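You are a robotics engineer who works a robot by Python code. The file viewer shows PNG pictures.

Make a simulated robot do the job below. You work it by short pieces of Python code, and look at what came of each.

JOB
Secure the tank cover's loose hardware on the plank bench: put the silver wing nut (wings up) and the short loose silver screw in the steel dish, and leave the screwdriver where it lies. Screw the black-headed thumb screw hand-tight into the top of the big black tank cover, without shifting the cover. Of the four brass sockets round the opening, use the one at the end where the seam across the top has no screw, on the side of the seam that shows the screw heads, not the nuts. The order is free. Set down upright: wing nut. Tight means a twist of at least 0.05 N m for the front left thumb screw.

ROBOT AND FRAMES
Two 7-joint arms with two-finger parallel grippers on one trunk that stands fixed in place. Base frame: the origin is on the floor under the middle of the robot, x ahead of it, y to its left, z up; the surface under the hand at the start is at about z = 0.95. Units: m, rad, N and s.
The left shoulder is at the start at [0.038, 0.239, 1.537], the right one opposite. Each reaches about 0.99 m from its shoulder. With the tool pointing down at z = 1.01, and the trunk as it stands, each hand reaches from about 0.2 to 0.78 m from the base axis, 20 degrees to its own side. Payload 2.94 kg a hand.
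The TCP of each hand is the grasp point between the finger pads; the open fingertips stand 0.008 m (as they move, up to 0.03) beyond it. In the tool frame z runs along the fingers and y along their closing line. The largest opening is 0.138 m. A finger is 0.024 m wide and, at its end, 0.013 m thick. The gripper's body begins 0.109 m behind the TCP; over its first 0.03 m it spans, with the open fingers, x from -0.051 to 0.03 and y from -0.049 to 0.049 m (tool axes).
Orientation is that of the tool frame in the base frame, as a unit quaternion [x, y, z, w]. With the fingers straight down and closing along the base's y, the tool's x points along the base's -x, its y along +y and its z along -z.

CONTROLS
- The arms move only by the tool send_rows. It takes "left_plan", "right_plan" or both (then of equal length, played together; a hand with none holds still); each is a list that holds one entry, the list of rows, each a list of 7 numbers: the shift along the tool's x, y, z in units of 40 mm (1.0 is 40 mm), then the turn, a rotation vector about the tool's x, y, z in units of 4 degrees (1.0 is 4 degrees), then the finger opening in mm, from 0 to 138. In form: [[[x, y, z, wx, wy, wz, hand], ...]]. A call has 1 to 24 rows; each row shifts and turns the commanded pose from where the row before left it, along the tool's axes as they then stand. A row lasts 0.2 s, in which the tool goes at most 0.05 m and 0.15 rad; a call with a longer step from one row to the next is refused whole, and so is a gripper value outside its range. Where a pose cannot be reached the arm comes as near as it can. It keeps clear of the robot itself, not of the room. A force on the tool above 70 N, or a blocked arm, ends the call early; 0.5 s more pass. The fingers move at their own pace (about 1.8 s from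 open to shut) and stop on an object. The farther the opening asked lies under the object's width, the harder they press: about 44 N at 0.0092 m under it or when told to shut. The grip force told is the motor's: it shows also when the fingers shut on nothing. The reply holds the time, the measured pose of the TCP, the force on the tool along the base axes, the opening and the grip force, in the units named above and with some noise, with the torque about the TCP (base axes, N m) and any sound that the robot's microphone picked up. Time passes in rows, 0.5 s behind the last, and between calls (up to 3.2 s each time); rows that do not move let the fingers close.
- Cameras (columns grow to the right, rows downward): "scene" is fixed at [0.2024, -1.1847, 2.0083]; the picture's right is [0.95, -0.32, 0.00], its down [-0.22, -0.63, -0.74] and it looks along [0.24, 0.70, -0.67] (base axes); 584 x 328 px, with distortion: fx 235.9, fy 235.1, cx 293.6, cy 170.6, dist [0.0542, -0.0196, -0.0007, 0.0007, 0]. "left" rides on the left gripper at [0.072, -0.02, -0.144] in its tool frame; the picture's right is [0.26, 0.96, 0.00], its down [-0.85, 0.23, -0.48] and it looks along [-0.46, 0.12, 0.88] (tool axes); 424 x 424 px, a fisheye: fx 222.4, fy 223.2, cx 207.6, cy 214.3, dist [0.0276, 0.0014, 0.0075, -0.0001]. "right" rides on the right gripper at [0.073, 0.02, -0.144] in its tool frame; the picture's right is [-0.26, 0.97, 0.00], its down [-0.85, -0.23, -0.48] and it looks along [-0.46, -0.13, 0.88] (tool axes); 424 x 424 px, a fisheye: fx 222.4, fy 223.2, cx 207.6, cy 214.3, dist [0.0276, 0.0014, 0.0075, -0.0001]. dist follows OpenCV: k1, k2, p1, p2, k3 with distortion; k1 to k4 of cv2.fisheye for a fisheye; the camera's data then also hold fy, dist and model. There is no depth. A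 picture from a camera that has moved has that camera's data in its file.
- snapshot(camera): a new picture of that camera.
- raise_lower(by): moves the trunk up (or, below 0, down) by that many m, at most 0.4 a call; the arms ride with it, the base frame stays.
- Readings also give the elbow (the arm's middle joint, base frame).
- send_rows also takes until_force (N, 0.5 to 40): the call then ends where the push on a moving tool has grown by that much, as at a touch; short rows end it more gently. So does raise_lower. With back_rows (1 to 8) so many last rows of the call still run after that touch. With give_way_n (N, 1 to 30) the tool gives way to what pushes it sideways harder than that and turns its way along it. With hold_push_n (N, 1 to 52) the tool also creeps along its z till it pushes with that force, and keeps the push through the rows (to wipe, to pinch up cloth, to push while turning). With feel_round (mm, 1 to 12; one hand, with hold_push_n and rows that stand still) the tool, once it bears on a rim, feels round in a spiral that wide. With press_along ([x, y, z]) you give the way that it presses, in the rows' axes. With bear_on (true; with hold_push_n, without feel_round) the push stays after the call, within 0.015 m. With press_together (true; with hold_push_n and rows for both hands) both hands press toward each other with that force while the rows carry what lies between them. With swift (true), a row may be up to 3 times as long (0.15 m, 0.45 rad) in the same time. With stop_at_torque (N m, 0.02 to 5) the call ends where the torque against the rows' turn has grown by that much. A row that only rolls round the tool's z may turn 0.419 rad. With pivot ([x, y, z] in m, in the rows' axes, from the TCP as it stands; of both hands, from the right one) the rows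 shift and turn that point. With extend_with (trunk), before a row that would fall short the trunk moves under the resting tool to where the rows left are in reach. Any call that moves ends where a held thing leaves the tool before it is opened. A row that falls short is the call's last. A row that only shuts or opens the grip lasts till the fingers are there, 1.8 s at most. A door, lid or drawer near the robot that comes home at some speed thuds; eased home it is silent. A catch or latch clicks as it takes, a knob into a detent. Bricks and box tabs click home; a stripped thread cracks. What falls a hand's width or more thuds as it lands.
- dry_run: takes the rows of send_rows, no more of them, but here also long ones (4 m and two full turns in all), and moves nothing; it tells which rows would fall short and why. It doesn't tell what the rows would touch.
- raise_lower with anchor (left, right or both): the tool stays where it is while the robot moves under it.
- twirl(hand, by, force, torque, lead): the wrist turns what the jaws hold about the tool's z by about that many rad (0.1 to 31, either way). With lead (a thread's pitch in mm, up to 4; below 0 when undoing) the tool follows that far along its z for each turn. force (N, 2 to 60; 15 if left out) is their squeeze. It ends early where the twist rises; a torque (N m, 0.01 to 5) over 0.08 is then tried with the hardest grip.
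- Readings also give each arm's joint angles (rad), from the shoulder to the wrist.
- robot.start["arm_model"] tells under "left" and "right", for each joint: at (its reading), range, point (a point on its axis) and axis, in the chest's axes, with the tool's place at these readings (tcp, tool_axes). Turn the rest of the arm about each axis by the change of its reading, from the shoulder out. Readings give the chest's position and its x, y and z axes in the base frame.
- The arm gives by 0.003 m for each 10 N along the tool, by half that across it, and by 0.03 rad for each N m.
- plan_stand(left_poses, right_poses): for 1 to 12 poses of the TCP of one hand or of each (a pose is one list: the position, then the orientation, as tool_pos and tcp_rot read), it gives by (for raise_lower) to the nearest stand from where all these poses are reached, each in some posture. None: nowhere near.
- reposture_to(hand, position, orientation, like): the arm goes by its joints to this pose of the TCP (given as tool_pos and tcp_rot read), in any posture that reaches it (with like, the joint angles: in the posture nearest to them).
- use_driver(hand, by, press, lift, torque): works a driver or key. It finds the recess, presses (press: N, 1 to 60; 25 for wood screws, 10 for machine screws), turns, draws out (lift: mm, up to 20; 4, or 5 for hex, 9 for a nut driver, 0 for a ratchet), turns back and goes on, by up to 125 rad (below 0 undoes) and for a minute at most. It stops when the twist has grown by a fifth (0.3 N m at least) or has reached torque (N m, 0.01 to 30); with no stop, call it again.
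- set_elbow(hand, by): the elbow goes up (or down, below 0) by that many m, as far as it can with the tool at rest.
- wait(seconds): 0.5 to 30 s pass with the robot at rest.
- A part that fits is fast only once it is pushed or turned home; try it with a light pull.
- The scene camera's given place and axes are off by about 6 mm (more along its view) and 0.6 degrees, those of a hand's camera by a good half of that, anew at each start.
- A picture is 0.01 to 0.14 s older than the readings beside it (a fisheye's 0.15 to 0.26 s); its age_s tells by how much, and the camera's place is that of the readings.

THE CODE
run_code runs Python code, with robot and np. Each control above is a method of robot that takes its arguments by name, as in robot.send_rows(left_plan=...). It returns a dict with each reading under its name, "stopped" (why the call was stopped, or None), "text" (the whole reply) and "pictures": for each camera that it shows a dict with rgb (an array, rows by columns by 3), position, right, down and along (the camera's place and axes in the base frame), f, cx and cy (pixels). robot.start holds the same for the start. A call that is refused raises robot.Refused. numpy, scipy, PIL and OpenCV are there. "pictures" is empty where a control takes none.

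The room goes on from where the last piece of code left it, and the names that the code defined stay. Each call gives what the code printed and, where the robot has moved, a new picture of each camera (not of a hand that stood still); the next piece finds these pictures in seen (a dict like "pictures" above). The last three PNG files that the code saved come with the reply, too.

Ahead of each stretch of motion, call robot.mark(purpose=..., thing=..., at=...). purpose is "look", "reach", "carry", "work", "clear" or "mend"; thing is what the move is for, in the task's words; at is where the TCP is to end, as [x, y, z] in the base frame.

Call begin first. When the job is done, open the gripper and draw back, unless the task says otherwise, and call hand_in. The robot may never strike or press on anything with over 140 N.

Request:
begin()

```text
The code runs in /workdir/runs/start0.
time_s: 0.0
left_tool_pos: [0.5103, -0.0148, 1.6792]
left_tcp_rot: [0.0, 1.0, -0.001, 0.0]
left_force: [-0.7, -0.1, -0.3]
left_moment: [0.03, 0.02, -0.01]
left_finger_gap: 0.138
left_gripper_force: 0.1
left_joint angles: [2.192, 0.59, -1.148, 1.176, 2.143, -2.011, 1.262]
left_elbow: [0.3285, 0.2467, 1.7744]
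right_tool_pos: [0.1376, -0.5449, 1.709]
right_tcp_rot: [-0.001, 1.0, 0.0, 0.0]
right_force: [-0.5, -0.5, 0.4]
right_moment: [-0.01, -0.02, -0.01]
right_finger_gap: 0.1381
right_gripper_force: 0.0
right_joint angles: [2.56, 0.422, 1.194, 1.758, 0.442, 1.787, 1.075]
right_elbow: [0.2267, -0.2166, 1.864]
trunk travel left (down, up): [-0.674, 0.06]
chest position: [0.0009, 0.0004, 1.5039]
chest axes: [[1.0, 0.0, -0.0012], [0.0, 1.0, 0.0002], [0.0012, -0.0002, 1.0]]
at 0 s; pictures: scene, right, left
```

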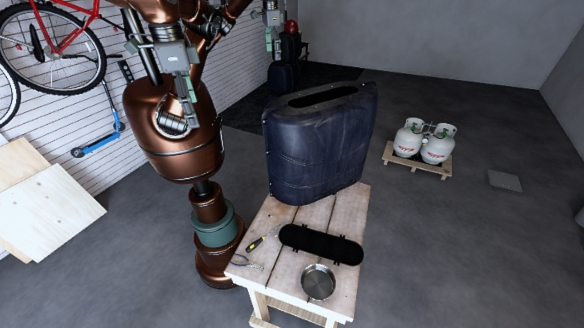

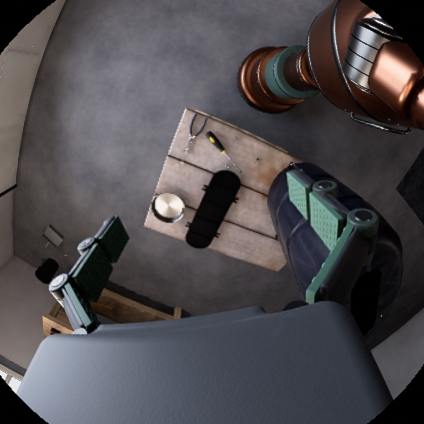

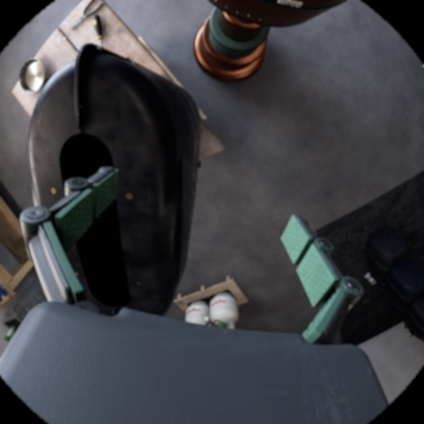

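```python
import cv2, json
from PIL import Image
s=robot.start
print(s.keys())
for k,v in s['pictures'].items():
    print(k,{a:(b if a!='rgb' else b.shape) for a,b in v.items()})
print(s['arm_model'])
def save(img,name,box=None,scale=3):
    if box is not None:
        x0,y0,x1,y1=box; img=img[y0:y1,x0:x1]
    im=cv2.resize(np.asarray(img),None,fx=scale,fy=scale,interpolation=cv2.INTER_CUBIC)
    Image.fromarray(im).save(name)
P0=s['pictures']
save(P0['scene']['rgb'],'a.png',(200,60,400,328),4)
save(P0['right']['rgb'],'b.png',(130,90,320,290),5)
save(P0['left']['rgb'],'c.png',(0,0,240,330),3)
```

```text
dict_keys(['stopped', 'text', 'time_s', 'left_tool_pos', 'left_tcp_rot', 'left_force', 'left_moment', 'left_finger_gap', 'left_gripper_force', 'left_joint angles', 'left_elbow', 'right_tool_pos', 'right_tcp_rot', 'right_force', 'right_moment', 'right_finger_gap', 'right_gripper_force', 'right_joint angles', 'right_elbow', 'trunk travel left (down, up)', 'chest position', 'chest axes', 'pictures', 'arm_model'])
scene {'position': array([ 0.2024, -1.1847,  2.0083]), 'right': array([ 0.9462, -0.3236,  0.    ]), 'down': array([-0.2162, -0.6322, -0.744 ]), 'along': array([ 0.2408,  0.704 , -0.6682]), 'f': 235.9, 'cx': 293.6, 'cy': 170.6, 'fy': 235.1, 'dist': array([ 0.0542, -0.0196, -0.0007,  0.0007,  0.    ]), 'model': 'radial', 'age_s': 0.027, 'rgb': (328, 584, 3)}
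right {'position': array([ 0.0651, -0.5261,  1.854 ]), 'right': array([0.2603, 0.9655, 0.0011]), 'down': array([ 0.8489, -0.2293,  0.4763]), 'along': array([ 0.4601, -0.1231, -0.8793]), 'f': 222.4, 'cx': 207.6, 'cy': 214.3, 'fy': 223.2, 'dist': array([ 0.0276,  0.0014,  0.0075, -0.0001]), 'model': 'fisheye', 'age_s': 0.175, 'rgb': (424, 424, 3)}
left {'position': array([ 0.4368, -0.0367,  1.8235]), 'right': array([-2.607e-01,  9.654e-01, -5.000e-04]), 'down': array([0.8493, 0.2296, 0.4754]), 'along': array([ 0.4591,  0.1235, -0.8798]), 'f': 222.4, 'cx': 207.6, 'cy': 214.3, 'fy': 223.2, 'dist': array([ 0.0276,  0.0014,  0.0075, -0.0001]), 'model': 'fisheye', 'age_s': 0.233, 'rgb': (424, 424, 3)}
{'left': {'at': [2.19178, 0.5901, -1.14895, 1.17722, 2.14414, -2.0101, 1.2624], 'range': [[-1.15192, 2.96706], [-0.40143, 2.56563], [-2.56563, 2.56563], [0.03491, 2.51327], [-2.86234, 2.86234], [-2.00713, 2.00713], [-3.00197, 3.00197]], 'point': [[0.0197, 0.1752, 0.0001], [0.0374, 0.239, 0.0331], [0.1249, 0.2512, 0.1025], [0.3283, 0.2487, 0.2707], [0.3818, 0.1684, 0.3334], [0.5088, -0.0142, 0.4336], [0.5089, -0.0143, 0.3786]], 'axis': [[0.0001, -0.9554, -0.2953], [-0.582, -0.2402, 0.7769], [-0.7792, -0.1087, -0.6173], [0.6263, -0.1758, -0.7596], [-0.2749, 0.8619, -0.4261], [-0.9526, -0.3042, -0.0009], [-0.0011, 0.0006, 1.0]], 'slides': [False, False, False, False, False, False, False], 'tcp': [0.5091, -0.0144, 0.1766], 'tool_axes': [[-1.0, -0.0007, -0.0011], [-0.0007, 1.0, -0.0006], [0.0011, -0.0006, -1.0]]}, 'right': {'at': [2.5597, 0.42167, 1.19415, 1.7579, 0.44122, 1.78739, 1.0753], 'range': [[-1.15192, 2.96706], [-0.40143, 2.56563], [-2.56563, 2.56563], [0.03491, 2.51327], [-2.86234, 2.86234], [-2.00713, 2.00713], [-3.00197, 3.00197]], 'point': [[0.0197, -0.1746, 0.0002], [0.0317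, -0.2367, 0.0385], [0.0929, -0.2222, 0.1315], [0.2241, -0.2153, 0.3605], [0.1876, -0.3112, 0.4123], [0.1361, -0.5443, 0.463], [0.1361, -0.5443, 0.408]], 'axis': [[-0.0001, -0.9553, 0.2957], [0.8355, -0.1625, -0.5249], [0.5454, 0.1292, 0.8282], [0.7524, -0.511, -0.4157], [-0.4645, -0.859, 0.2153], [0.8798, -0.4753, 0.0015], [0.0011, -0.0011, -1.0]], 'slides': [False, False, False, False, False, False, False], 'tcp': [0.1363, -0.5445, 0.206], 'tool_axes': [[-1.0, -0.0002, -0.0011], [-0.0002, 1.0, -0.0011], [0.0011, -0.0011, -1.0]]}}
at 0 s; pictures: a.png, b.png, c.png
```

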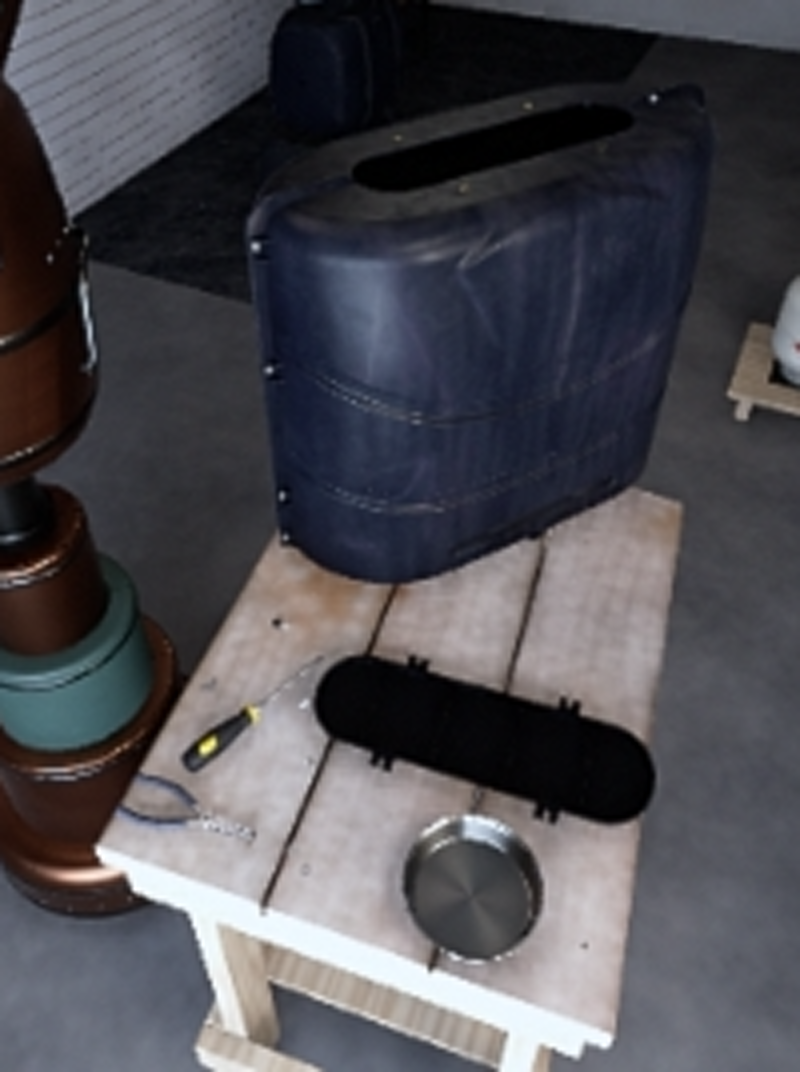

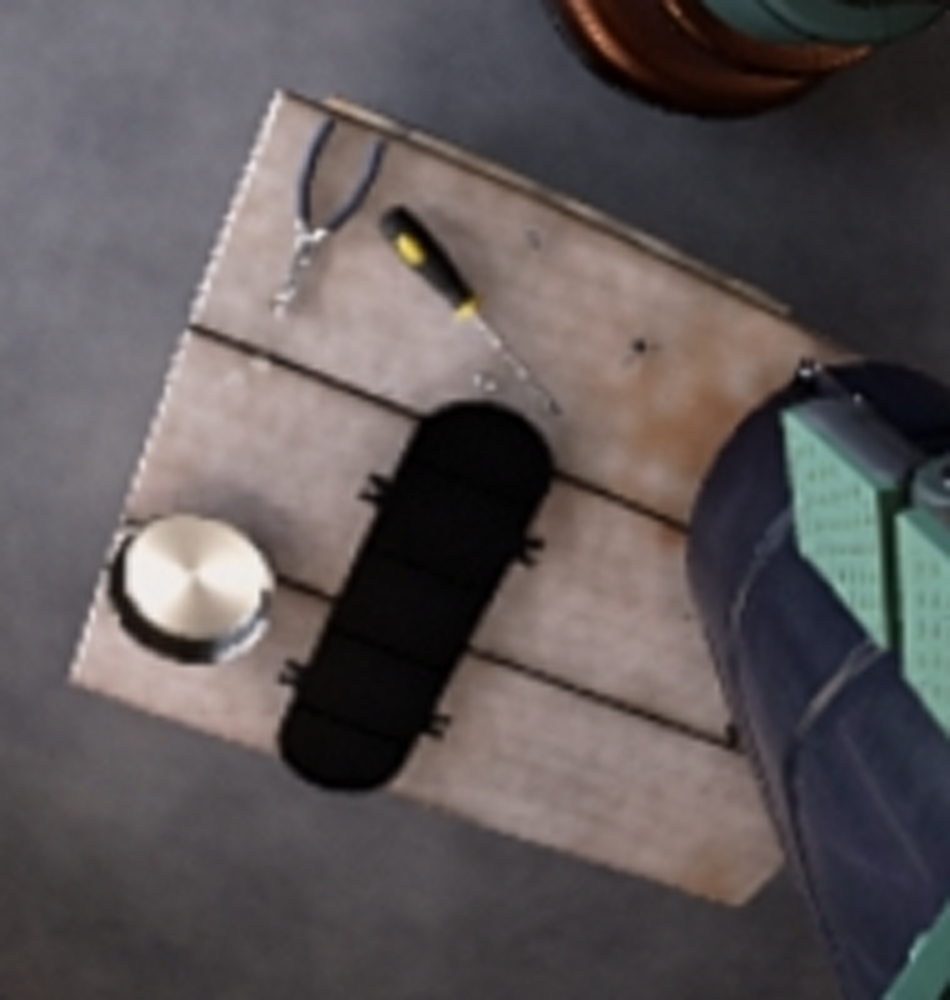

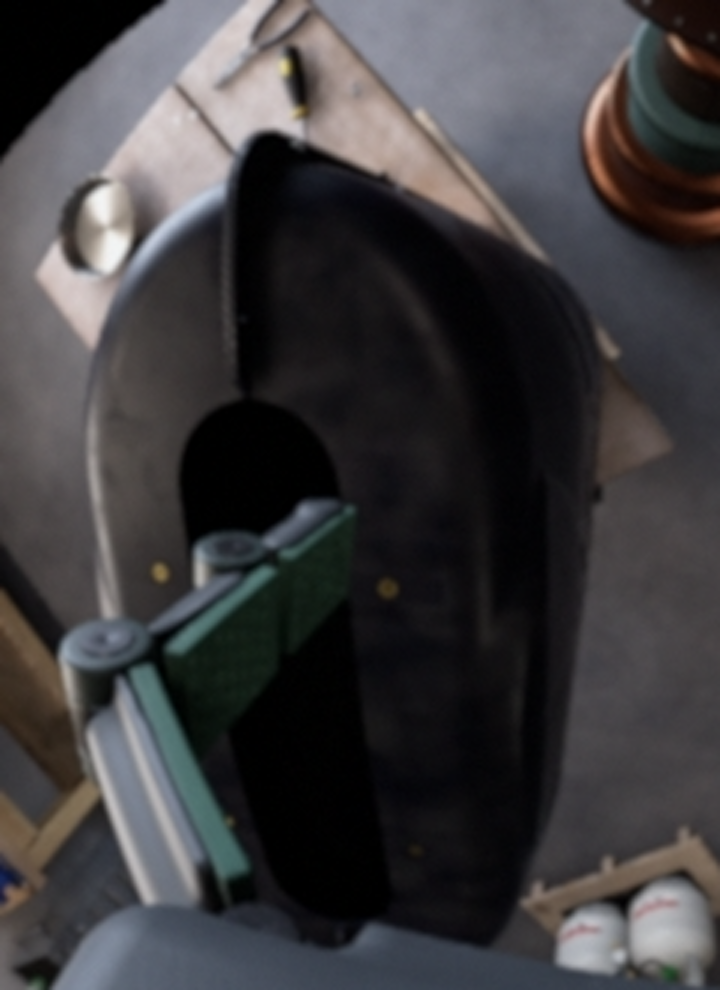

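```python
from scipy.spatial.transform import Rotation as R
def K(c): return np.array([[c['f'],0,c['cx']],[0,c['fy'],c['cy']],[0,0,1.]])
def ray(c,u,v):
    p=np.array([[[u,v]]],float)
    if c['model']=='fisheye':
        n=cv2.fisheye.undistortPoints(p,K(c),np.array(c['dist'],float))[0,0]
    else:
        n=cv2.undistortPoints(p,K(c),np.array(c['dist'],float))[0,0]
    d=n[0]*np.array(c['right'])+n[1]*np.array(c['down'])+np.array(c['along'])
    return np.array(c['position']),d/np.linalg.norm(d)
def proj(c,P):
    P=np.atleast_2d(P)-np.array(c['position'])
    X=np.stack([P@c['right'],P@c['down'],P@c['along']],1)
    if c['model']=='fisheye':
        uv,_=cv2.fisheye.projectPoints(X.reshape(-1,1,3),np.zeros(3),np.zeros(3),K(c),np.array(c['dist'],float))
    else:
        uv,_=cv2.projectPoints(X.reshape(-1,1,3),np.zeros(3),np.zeros(3),K(c),np.array(c['dist'],float))
    return uv.reshape(-1,2)
def onz(c,u,v,z):
    o,d=ray(c,u,v); return o+d*(z-o[2])/d[2]
def tri(obs):
    A=np.zeros((3,3));b=np.zeros(3);rs=[ray(*o) for o in obs]
    for o,d in rs:
        M=np.eye(3)-np.outer(d,d);A+=M;b+=M@o
    p=np.linalg.solve(A,b)
    return p,[float(np.linalg.norm(np.cross(p-o,d))) for o,d in rs]
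def avg(cam,n=8):
    ims=[];cs=[]
    for i in range(n):
        r=robot.snapshot(camera=cam); c=r['pictures'][cam]; ims.append(c['rgb'].astype(float)); cs.append(c)
    c=dict(c); c['f32']=np.mean(ims,0); c['rgb']=np.clip(c['f32']+.5,0,255).astype(np.uint8)
    for k in ['position','right','down','along']: c[k]=np.mean([x[k] for x in cs],0)
    c['time']=r.get('time_s')
    return c
np.set_printoptions(precision=4,suppress=True)
S0=avg('scene');R0=avg('right');L0=avg('left')
print(S0['time'],L0['time'])
sa=lambda x,y:(S0,200+(x+.5)/4-.5,60+(y+.5)/4-.5)
rb=lambda x,y:(R0,130+(x+.5)/5-.5,90+(y+.5)/5-.5)
lc=lambda x,y:(L0,(x+.5)/3-.5,(y+.5)/3-.5)
print('thumb',tri([sa(278,623),rb(640,346)]))
print('wing?',tri([sa(305,703),rb(485,382)]))
print('thing?',tri([sa(210,684),rb(533,238),lc(356,90)]))
print('corner',tri([sa(98,850),rb(281,92)]))
print('corner2',tri([sa(611,1035),rb(72,680),lc(36,272)]))
print('corner3',tri([sa(682,503),rb(737,906)]))
print('yellow',tri([sa(208,745),rb(408,250)]))
print('dish',tri([sa(474,897),rb(195,575)]))
print('sock NL',tri([sa(398,138),lc(388,588)]))
print('sock NR',tri([sa(464,187),lc(160,573)]))
print('sock FL',tri([sa(529,105),lc(416,850)]))
print('sock FR',tri([sa(603,148),lc(229,822)]))
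def gam(img,g=0.5): return (255*(np.clip(np.asarray(img,float),0,255)/255)**g).astype(np.uint8)
save(gam(S0['f32'],.6),'a.png',(250,70,390,210),7)
save(R0['rgb'],'b.png',(170,105,280,195),9)
save(gam(L0['f32']),'c.png',(20,30,220,330),4)
```

```text
None None
thumb (array([ 0.3352, -0.3822,  0.9563]), [0.0006449586196225408, 0.0006449586196226538])
wing? (array([ 0.3355, -0.5158,  0.9559]), [0.0002999496727240424, 0.00029994967272400035])
thing? (array([ 0.2246, -0.4466,  0.9533]), [0.0025510543187634315, 0.00399941678998059, 0.005919445338667128])
corner (array([ 0.0636, -0.613 ,  0.9412]), [0.0013632935367738346, 0.0013632935367738346])
corner2 (array([ 0.5109, -0.9637,  0.955 ]), [0.007594789934213307, 0.003930377393069187, 0.01133507115207236])
corner3 (array([ 0.9774, -0.3689,  0.9662]), [0.0009775940620897867, 0.0009775940620896488])
yellow (array([ 0.2075, -0.549 ,  0.9809]), [9.482894542890104e-05, 9.482894542888448e-05])
dish (array([ 0.4407, -0.8073,  0.9615]), [0.0020965196348327764, 0.0020965196348330132])
sock NL (array([ 0.5982, -0.1227,  1.5059]), [0.004042572963863563, 0.004042572963863552])
sock NR (array([ 0.6241, -0.2707,  1.5065]), [0.003514396393471739, 0.0035143963934717868])
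sock FL (array([ 0.7911, -0.089 ,  1.5081]), [0.0028197418006898588, 0.002819741800689802])
sock FR (array([ 0.8192, -0.2351,  1.5074]), [0.002303926645178802, 0.0023039266451790204])
at 0 s; pictures: a.png, b.png, c.png
```

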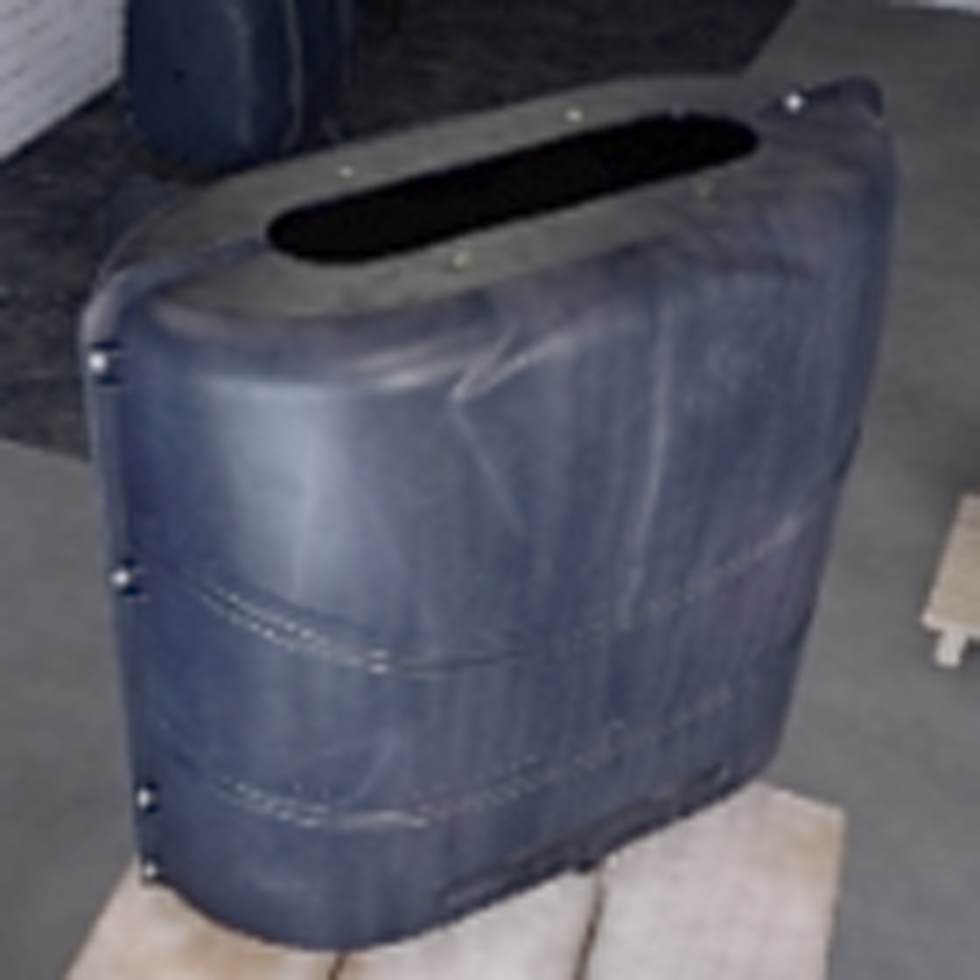

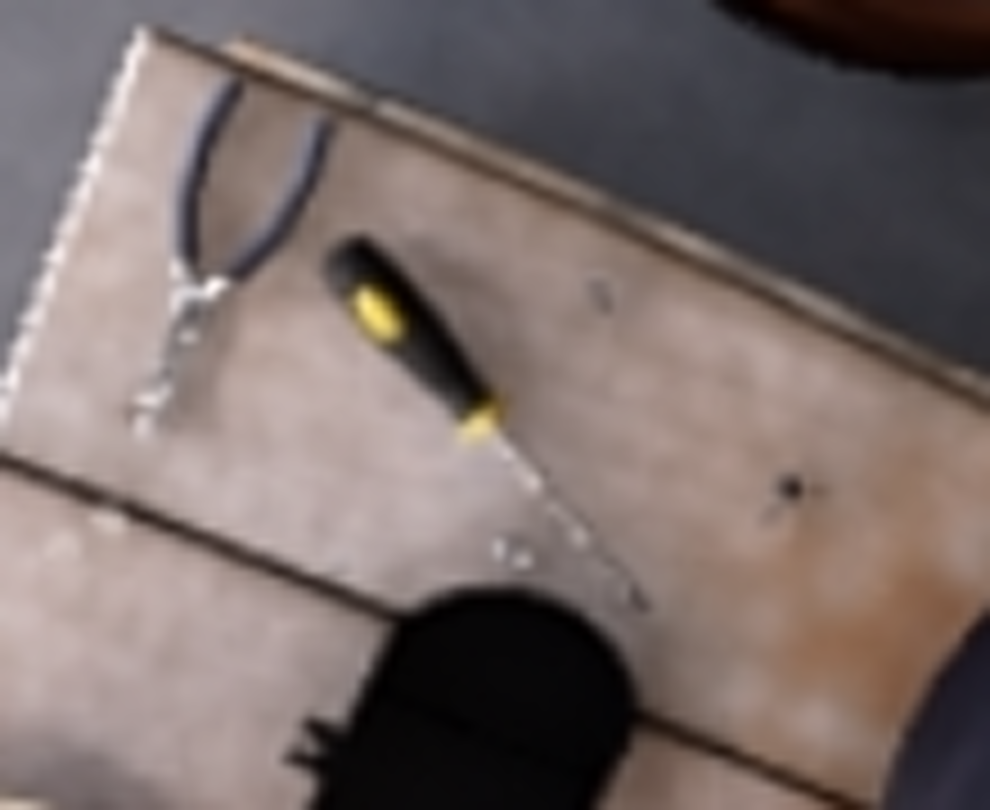

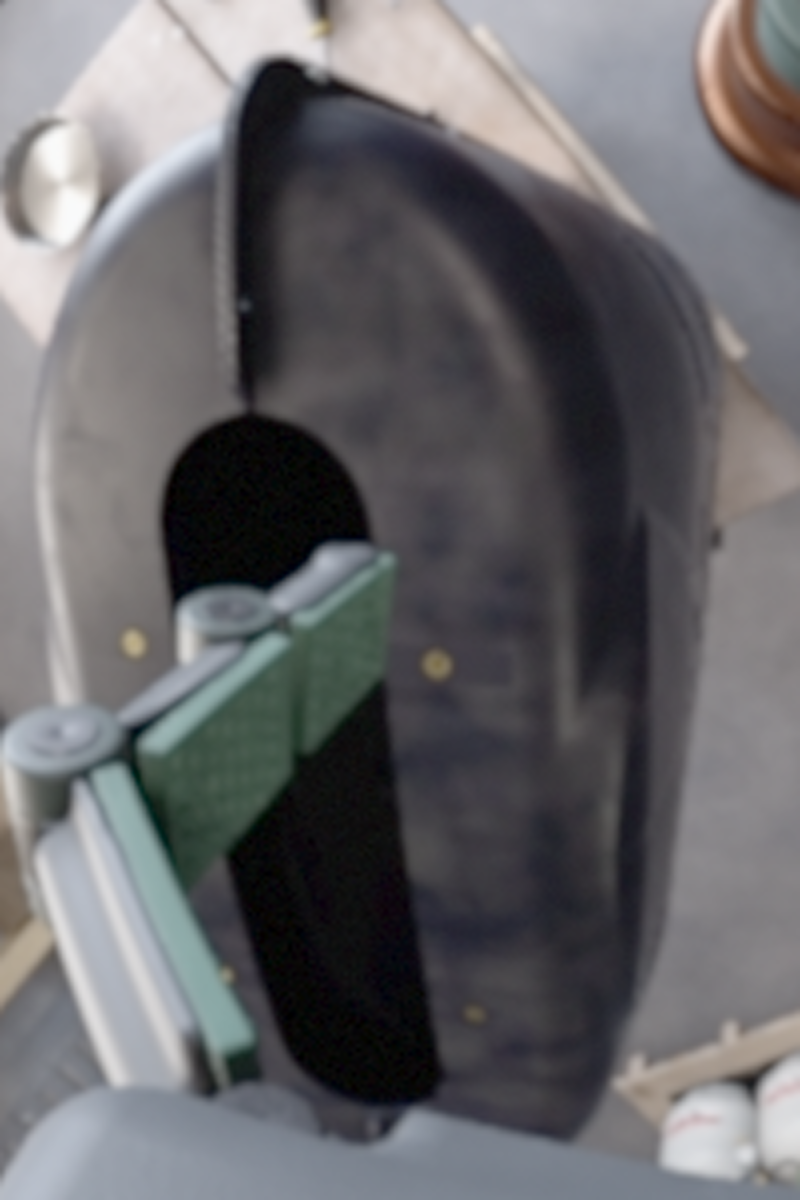

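```python
def ortho(c,cx,cy,half,z,n=900,grid=None,g=1.0):
    # up = +x, left = +y
    t=np.linspace(half,-half,n)
    X,Y=np.meshgrid(cx+t,cy+t,indexing='ij')
    uv=proj(c,np.stack([X.ravel(),Y.ravel(),np.full(X.size,z)],1)).reshape(n,n,2).astype(np.float32)
    im=cv2.remap(np.asarray(c.get('f32',c['rgb']),np.float32),uv[...,0],uv[...,1],cv2.INTER_CUBIC)
    im=gam(im,g).copy()
    if grid:
        for x in np.arange(np.ceil((cx-half)/grid),np.floor((cx+half)/grid)+1)*grid:
            r=int(round((cx+half-x)/(2*half)*(n-1))); cv2.line(im,(0,r),(14,r),(0,255,255),1); cv2.putText(im,'%.3f'%x,(16,r+4),0,.4,(0,255,255),1)
            for y in np.arange(np.ceil((cy-half)/grid),np.floor((cy+half)/grid)+1)*grid:
                q=int(round((cy+half-y)/(2*half)*(n-1))); cv2.drawMarker(im,(q,r),(0,255,255),cv2.MARKER_CROSS,6,1)
                cv2.putText(im,'%.3f'%y,(q-22,12),0,.4,(0,255,255),1)
    return im
Image.fromarray(ortho(R0,.35,-.55,.4,.955,grid=.1)).save('a.png')
Image.fromarray(ortho(S0,.35,-.55,.4,.955,grid=.1)).save('b.png')
Image.fromarray(ortho(L0,.7,-.18,.38,1.507,grid=.1,g=.5)).save('c.png')
last=dict(robot.start)
def pose(h,r=None):
    r=r or last
    return np.array(r[h+'_tool_pos']),R.from_quat(r[h+'_tcp_rot'])
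DOWN=R.from_quat([0,1,0,0])
def yaw(a): return R.from_euler('z',a,degrees=True)*DOWN
def rows_from(p0,R0_,poses):
    rows=[];p,Q=p0,R0_
    for (pp,QQ,g) in poses:
        d=Q.inv().apply(np.array(pp)-p)/.04; w=(Q.inv()*QQ).as_rotvec()/np.radians(4)
        rows.append([float(x) for x in d]+[float(x) for x in w]+[float(g)]); p,Q=np.array(pp),QQ
    return rows
p,Q=pose('right')
for tgt,a in [([.27,-.47,1.12],0),([.27,-.47,1.12],-40),([.27,-.47,1.12],40)]:
    print(robot.dry_run(right_plan=[rows_from(p,Q,[(tgt,yaw(a),60)])])['text'])
```

```text
right hand would fall short: row 1 (row 1: joint 3 at its end (1 is at the shoulder); short by 0.046 m and 0.0 rad; another posture of the arm reaches the last pose; with extend_with the robot looks for a place from which the rows are in reach)
right hand would fall short: row 1 (row 1: joint 3 at its end (1 is at the shoulder); short by 0.046 m and 0.052 rad; another posture of the arm reaches the last pose; with extend_with the robot looks for a place from which the rows are in reach)
right hand would fall short: row 1 (row 1: joint 3 at its end (1 is at the shoulder); short by 0.046 m and 0.052 rad; another posture of the arm reaches the last pose; with extend_with the robot looks for a place from which the rows are in reach)
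at 0 s; pictures: scene, a.png, b.png, c.png
```

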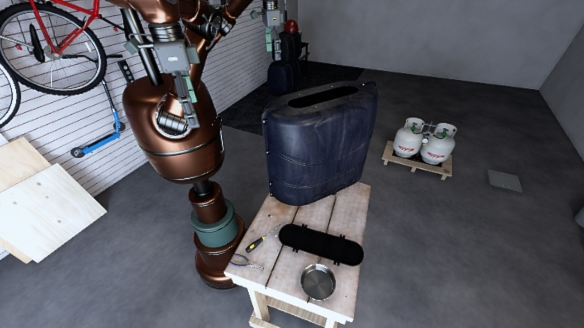

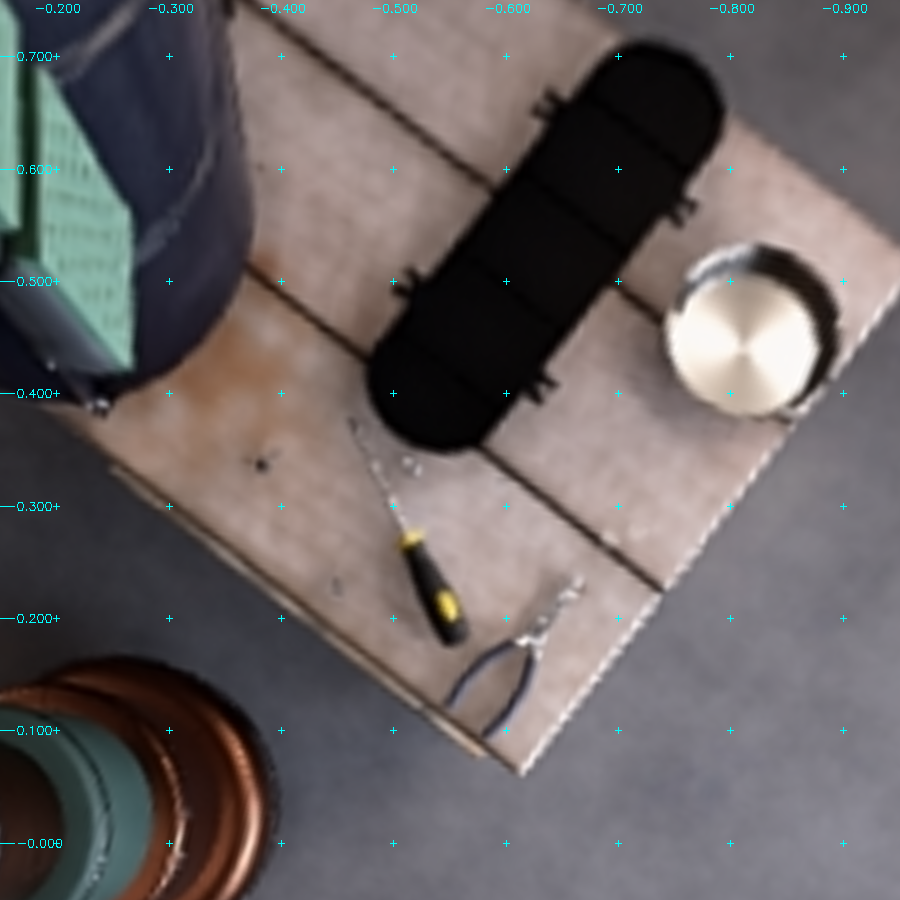

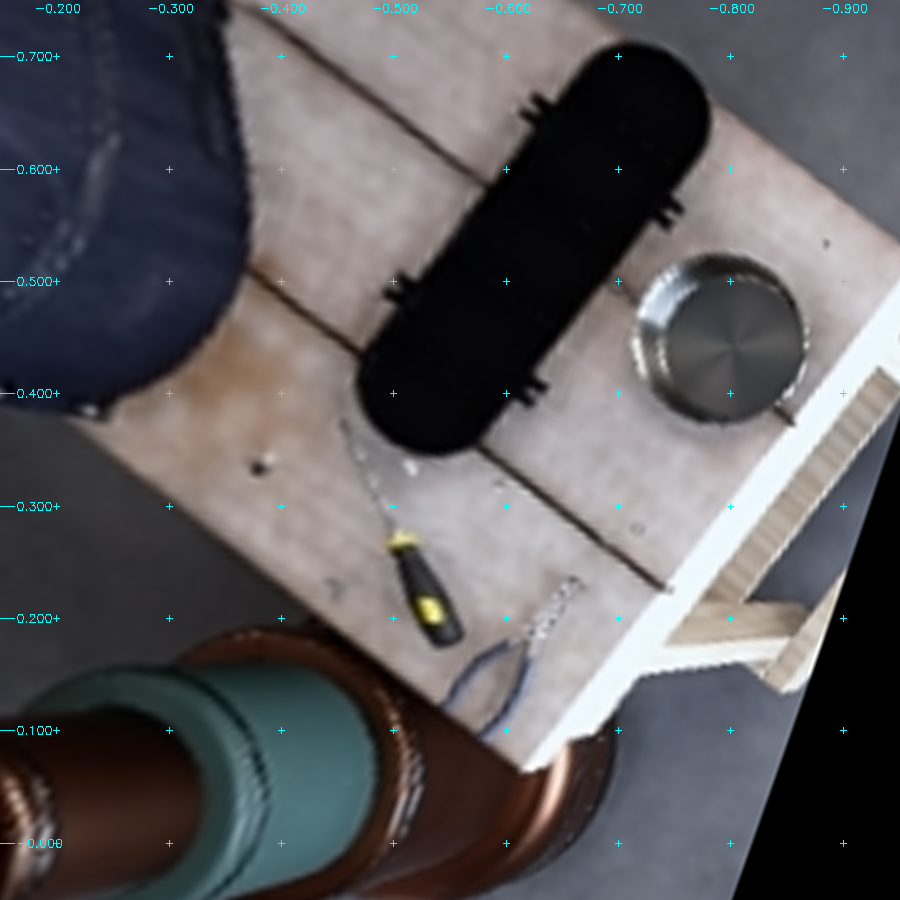

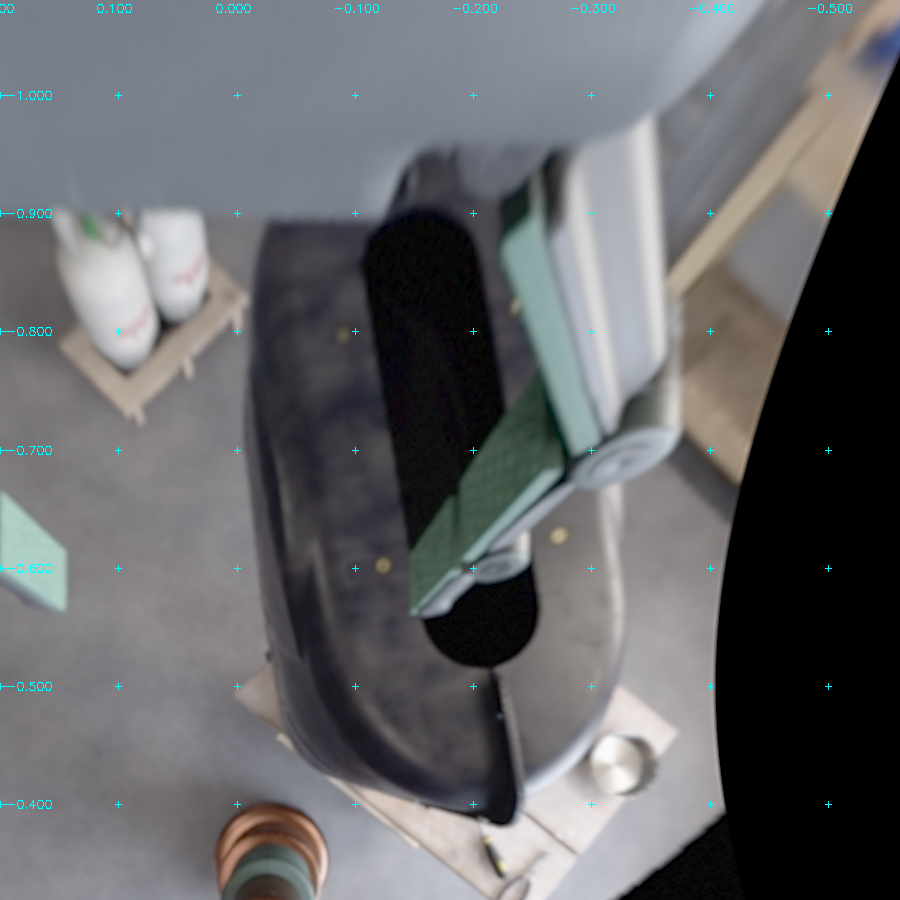

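```python
from scipy.optimize import least_squares
AM=robot.start['arm_model']
def chest(r=None):
    r=r or last
    return np.array(r['chest position']),np.array(r['chest axes']).T
def rotm(a,t):
    a=a/np.linalg.norm(a);Kk=np.array([[0,-a[2],a[1]],[a[2],0,-a[0]],[-a[1],a[0],0]])
    return np.eye(3)+np.sin(t)*Kk+(1-np.cos(t))*Kk@Kk
AMn={h:{k:np.array(v,float) for k,v in AM[h].items()} for h in AM}
def fk(h,q,ch=None):
    m=AMn[h];Rm=np.eye(3);t=np.zeros(3);pts=[]
    for i in range(7):
        pt=m['point'][i];pts.append(Rm@pt+t)
        Ri=rotm(m['axis'][i],q[i]-m['at'][i])
        t=t+Rm@(pt-Ri@pt);Rm=Rm@Ri
    cp,cR=ch or chest()
    p=Rm@m['tcp']+t
    return cp+cR@p,cR@Rm@m['tool_axes'].T,np.array([cp+cR@x for x in pts])
def ik(h,p,Q,q0,w=0.01,ch=None,qref=None):
    m=AMn[h];lo,hi=m['range'].T;Qm=Q.as_matrix();qref=q0 if qref is None else qref
    def f(q):
        pp,RR,_=fk(h,q,ch)
        return np.r_[(pp-p)*10,R.from_matrix(Qm.T@RR).as_rotvec()*2,w*(q-qref)]
    s=least_squares(f,np.clip(q0,lo+.011,hi-.011),bounds=(lo+.01,hi-.01),max_nfev=60)
    return s.x,np.linalg.norm(s.fun[:3])/10,np.linalg.norm(s.fun[3:6])/2
def sols(h,p,Q,n=25,ch=None,seed=0):
    m=AMn[h];lo,hi=m['range'].T;rg=np.random.default_rng(seed);out=[]
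    for i in range(n):
        q,e,er=ik(h,np.array(p),Q,rg.uniform(lo,hi),w=0.01,ch=ch,qref=(lo+hi)/2)
        if e<1e-3 and er<5e-3 and not any(np.abs(q-o).max()<.3 for o in out): out.append(q)
    return out
qR=np.array(last['right_joint angles']);qL=np.array(last['left_joint angles'])
print(fk('right',qR))
for nm,p_,a in [('look',[.27,-.47,1.12],0),('wing',[.336,-.516,.96],0),('dish',[.44,-.8,.97],0),('dish',[.44,-.8,.97],-50),('sock',[.624,-.27,1.53],0)]:
    print(nm,a)
    for q in sols('right',p_,yaw(a)): print('  ',q.round(2),fk('right',q)[2][3].round(2))
print('left sock')
for q in sols('left',[.624,-.27,1.53],yaw(0)): print('  ',q.round(2),fk('left',q)[2][3].round(2))
print(robot.plan_stand(right_poses=[[.336,-.516,.96,0,1,0,0],[.228,-.449,.96,0,1,0,0],[.44,-.8,.97,0,1,0,0],[.624,-.27,1.53,0,1,0,0]])['text'])
print(robot.plan_stand(left_poses=[[.624,-.27,1.53,0,1,0,0]])['text'])
```

```text
(array([ 0.1374, -0.5444,  1.7096]), array([[-1.    , -0.0004,  0.0008],
       [-0.0004,  1.    , -0.0013],
       [-0.0008, -0.0013, -1.    ]]), array([[ 0.0206, -0.1742,  1.504 ],
       [ 0.0326, -0.2363,  1.5423],
       [ 0.0939, -0.2219,  1.6353],
       [ 0.2253, -0.2151,  1.8642],
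       [ 0.1888, -0.311 ,  1.9159],
       [ 0.1373, -0.5441,  1.9666],
       [ 0.1373, -0.5441,  1.9116]]))
look 0
   [-0.86  2.56 -0.35  2.18 -0.39  0.07  2.65] [ 0.2  -0.49  1.72]
   [ 1.13 -0.23  1.73  2.15 -1.07 -1.77 -1.68] [ 0.34 -0.13  1.32]
   [1.69 0.09 2.5  2.47 2.05 1.16 0.83] [ 0.41 -0.18  1.53]
   [ 0.09  1.89 -0.74  2.1  -1.6   0.86 -2.71] [ 0.05 -0.61  1.6 ]
   [-0.82  2.16 -0.    2.05 -1.41  0.58 -2.75] [ 0.1  -0.57  1.66]
   [-0.56  1.48  0.07  2.44  1.18 -1.3   0.73] [-0.04 -0.62  1.48]
   [ 0.07  1.94 -0.83  2.48  1.19 -0.83  0.91] [ 0.04 -0.6   1.62]
   [ 2.96  1.91  2.5   2.4   1.08 -0.83  0.9 ] [ 0.04 -0.6   1.62]
   [ 0.84 -0.26  1.41  2.17 -0.91 -2.   -1.51] [ 0.29 -0.15  1.25]
wing 0
   [ 0.83 -0.2   1.61  1.67 -0.78 -1.56 -1.31] [ 0.29 -0.17  1.24]
   [-0.18  0.75  0.2   1.64 -2.37  1.59  2.99] [-0.01 -0.51  1.23]
   [1.36 0.09 2.56 1.96 2.16 1.05 1.06] [ 0.4  -0.22  1.4 ]
   [ 0.41  1.48 -1.17  1.61 -1.69  0.8  -2.88] [ 0.11 -0.61  1.46]
   [ 0.33 -0.13  0.92  1.74 -0.33 -1.84 -0.87] [ 0.16 -0.22  1.15]
   [-0.19  1.04 -0.28  1.94  0.9  -1.37  0.41] [-0.01 -0.57  1.31]
   [-0.01  1.34 -0.68  1.96  1.03 -1.06  0.61] [ 0.04 -0.61  1.4 ]
dish 0
dish -50
sock 0
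   [ 2.01 -0.09  1.69  0.97 -1.61 -2.   -0.51] [ 0.37 -0.09  1.64]
   [ 1.76  0.99 -1.23  0.97 -1.41  1.94 -2.74] [ 0.34 -0.43  1.66]
   [ 1.67  1.   -1.    1.39  1.79 -2.    0.84] [ 0.34 -0.44  1.64]
   [ 2.23 -0.05  2.01  1.38  1.14  1.76  2.28] [ 0.33 -0.08  1.71]
   [ 2.01 -0.13  1.64  1.4   1.37  2.    2.2 ] [ 0.36 -0.08  1.64]
left sock
by: None
by: None
at 0 s; pictures: scene
```

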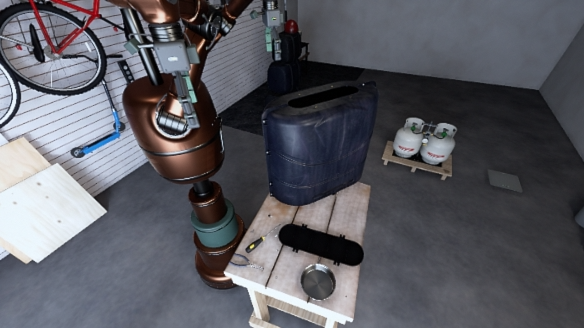

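```python
CA=np.array([.555,-.206]);CB=np.array([.861,-.152])
def cover_dist(P):
    P=np.atleast_2d(P);ab=CB-CA;t=np.clip((P[:,:2]-CA)@ab/(ab@ab),0,1)
    dr=np.linalg.norm(P[:,:2]-(CA+t[:,None]*ab),axis=1)-.178;dz=P[:,2]-1.52
    return np.where((dr>0)&(dz>0),np.hypot(dr,dz),np.maximum(dr,dz))
def arm_clear(h,q,ch=None):
    p,Rm,pts=fk(h,q,ch);L=np.vstack([np.linspace(pts[i],pts[i+1],8) for i in range(1,6)]+[np.linspace(pts[6],p-Rm[:,2]*.11,4)])
    return cover_dist(L).min()
def chz(dz):
    c=chest(robot.start);return (c[0]+[0,0,dz],c[1])
def jpath(h,q0,q1,ch=None,verbose=False):
    P=[];T=[];C=[]
    for s_ in np.linspace(0,1,21):
        q=q0+(q1-q0)*s_;p,Rm,pts=fk(h,q,ch);P.append(p);T.append(np.degrees(np.arccos(-Rm[2,2].clip(-1,1))));C.append(arm_clear(h,q,ch))
        if verbose: print(round(s_,2),p.round(3),round(T[-1]),pts[3].round(2),round(C[-1],3))
    P=np.array(P);d=P[-1]-P[0];d/=np.linalg.norm(d)
    return np.linalg.norm(np.cross(P-P[0],d),axis=1).max().round(3),round(max(T)),round(min(C),3),cover_dist(P).min().round(3)
def manifold(h,p,Q,q0,ch=None,j=2,vals=np.arange(-2.2,1.3,.3)):
    out=[];m=AMn[h];lo,hi=m['range'].T;Qm=Q.as_matrix()
    for v in vals:
        def f(q):
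            pp,RR,_=fk(h,q,ch)
            return np.r_[(pp-p)*10,R.from_matrix(Qm.T@RR).as_rotvec()*2,q[j]-v]
        s=least_squares(f,np.clip(q0,lo+.01,hi-.01),bounds=(lo,hi),max_nfev=60)
        if s.cost<1e-6: out.append(s.x)
    return out
for pp in [[.44,-.805,.965],[.42,-.78,.965],[.42,-.78,1.05]]:
    print(pp,robot.plan_stand(right_poses=[pp+list(yaw(-50).as_quat())])['text'])
print(robot.plan_stand(right_poses=[[.624,-.27,1.53,0,1,0,0],[.624,-.27,1.58,0,1,0,0]])['text'])
for dz in [0,-.12]:
  for a in [-20,-60]:
    for q0 in [[.4,1.5,-1.1,2,-1.6,.8,-2.3],[0,1.5,-.7,2.3,1.1,-1,1]]:
        print(dz,a)
        for q in manifold('right',np.array([.27,-.48,1.08]),yaw(a),np.array(q0),chz(dz),vals=np.arange(-1.8,.4,.4)):
            print('  ',q.round(2),fk('right',q,chz(dz))[2][3].round(2),jpath('right',qR,q,chz(dz)))
```

```text
[0.44, -0.805, 0.965] by: -0.4
[0.42, -0.78, 0.965] by: -0.4
[0.42, -0.78, 1.05] by: -0.3
by: 0.0
0 -20
   [ 1.02  1.83 -1.8   2.05 -1.68  0.74 -2.35] [ 0.08 -0.61  1.59] (np.float64(0.549), 63, np.float64(-0.048), np.float64(-0.131))
   [ 0.65  1.83 -1.4   2.05 -1.67  0.78 -2.35] [ 0.07 -0.61  1.59] (np.float64(0.52), 70, np.float64(-0.048), np.float64(-0.125))
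   [ 0.28  1.81 -1.    2.04 -1.67  0.82 -2.36] [ 0.06 -0.62  1.57] (np.float64(0.488), 77, np.float64(-0.046), np.float64(-0.114))
   [-0.07  1.77 -0.6   2.02 -1.69  0.89 -2.37] [ 0.04 -0.62  1.56] (np.float64(0.45), 84, np.float64(-0.017), np.float64(-0.091))
   [-0.36  1.62 -0.2   2.01 -1.76  1.05 -2.41] [ 0.01 -0.62  1.51] (np.float64(0.404), 89, np.float64(0.022), np.float64(-0.055))
   [-0.42  1.13  0.2   2.02 -2.01  1.54 -2.59] [-0.06 -0.59  1.36] (np.float64(0.356), 90, np.float64(0.053), np.float64(-0.039))
0 -20
   [ 0.9   1.86 -1.8   2.41  1.02 -0.77  1.29] [ 0.06 -0.61  1.6 ] (np.float64(0.621), 118, np.float64(-0.071), np.float64(-0.13))
   [ 0.53  1.86 -1.4   2.41  1.05 -0.79  1.28] [ 0.05 -0.61  1.59] (np.float64(0.59), 125, np.float64(-0.057), np.float64(-0.117))
   [ 0.17  1.85 -1.    2.4   1.08 -0.82  1.26] [ 0.05 -0.61  1.58] (np.float64(0.552), 134, np.float64(-0.034), np.float64(-0.092))
   [-0.19  1.8  -0.6   2.39  1.11 -0.88  1.23] [ 0.03 -0.62  1.57] (np.float64(0.516), 142, np.float64(-0.001), np.float64(-0.055))
   [-0.47  1.61 -0.2   2.37  1.11 -1.08  1.13] [-0.01 -0.62  1.51] (np.float64(0.478), 155, np.float64(0.035), np.float64(-0.001))
   [-0.33  0.67  0.2   2.35  0.79 -1.96  0.62] [-0.07 -0.48  1.23] (np.float64(0.452), 170, np.float64(0.036), np.float64(0.09))
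0 -60
   [ 1.02  1.83 -1.8   2.05 -1.68  0.74 -1.65] [ 0.08 -0.61  1.59] (np.float64(0.549), 63, np.float64(-0.048), np.float64(-0.131))
   [ 0.65  1.83 -1.4   2.05 -1.67  0.78 -1.65] [ 0.07 -0.61  1.59] (np.float64(0.52), 70, np.float64(-0.048), np.float64(-0.125))
   [ 0.28  1.81 -1.    2.04 -1.67  0.82 -1.66] [ 0.06 -0.62  1.57] (np.float64(0.488), 77, np.float64(-0.046), np.float64(-0.114))
   [-0.07  1.77 -0.6   2.02 -1.69  0.89 -1.67] [ 0.04 -0.62  1.56] (np.float64(0.45), 84, np.float64(-0.017), np.float64(-0.091))
   [-0.36  1.62 -0.2   2.01 -1.76  1.05 -1.71] [ 0.01 -0.62  1.51] (np.float64(0.404), 89, np.float64(0.022), np.float64(-0.055))
   [-0.42  1.13  0.2   2.02 -2.01  1.54 -1.89] [-0.06 -0.59  1.36] (np.float64(0.356), 90, np.float64(0.053), np.float64(-0.039))
0 -60
   [ 0.9   1.86 -1.8   2.41  1.02 -0.77  1.99] [ 0.06 -0.61  1.6 ] (np.float64(0.621), 118, np.float64(-0.071), np.float64(-0.13))
   [ 0.53  1.86 -1.4   2.41  1.05 -0.79  1.98] [ 0.05 -0.61  1.59] (np.float64(0.59), 125, np.float64(-0.057), np.float64(-0.117))
   [ 0.17  1.85 -1.    2.4   1.08 -0.82  1.96] [ 0.05 -0.61  1.58] (np.float64(0.552), 134, np.float64(-0.034), np.float64(-0.092))
   [-0.19  1.8  -0.6   2.39  1.11 -0.88  1.93] [ 0.03 -0.62  1.57] (np.float64(0.516), 142, np.float64(-0.001), np.float64(-0.055))
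   [-0.47  1.61 -0.2   2.37  1.11 -1.08  1.82] [-0.01 -0.62  1.51] (np.float64(0.478), 155, np.float64(0.035), np.float64(-0.001))
   [-0.33  0.67  0.2   2.35  0.79 -1.96  1.32] [-0.07 -0.48  1.23] (np.float64(0.452), 170, np.float64(0.036), np.float64(0.09))
-0.12 -20
   [ 1.3   2.07 -1.8   2.17 -1.5   1.02 -2.5 ] [-0.   -0.6   1.51] (np.float64(0.485), 52, np.float64(-0.005), np.float64(-0.055))
   [ 0.86  2.07 -1.4   2.17 -1.44  0.95 -2.51] [ 0.01 -0.59  1.53] (np.float64(0.469), 61, np.float64(-0.005), np.float64(-0.056))
   [ 0.42  2.11 -1.    2.16 -1.36  0.87 -2.53] [ 0.02 -0.58  1.56] (np.float64(0.446), 70, np.float64(0.001), np.float64(-0.056))
   [-0.15  2.28 -0.6   2.15 -1.15  0.63 -2.65] [ 0.06 -0.55  1.61] (np.float64(0.427), 82, np.float64(0.008), np.float64(-0.06))
-0.12 -20
-0.12 -60
   [ 1.3   2.07 -1.8   2.17 -1.5   1.02 -1.8 ] [-0.   -0.6   1.51] (np.float64(0.485), 52, np.float64(-0.005), np.float64(-0.055))
   [ 0.86  2.07 -1.4   2.17 -1.44  0.95 -1.81] [ 0.01 -0.59  1.53] (np.float64(0.469), 61, np.float64(-0.005), np.float64(-0.056))
   [ 0.42  2.11 -1.    2.16 -1.36  0.87 -1.83] [ 0.02 -0.58  1.56] (np.float64(0.446), 70, np.float64(0.001), np.float64(-0.056))
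   [-0.15  2.28 -0.6   2.15 -1.15  0.63 -1.96] [ 0.06 -0.55  1.61] (np.float64(0.427), 82, np.float64(0.008), np.float64(-0.06))
-0.12 -60
at 0 s; pictures: scene
```

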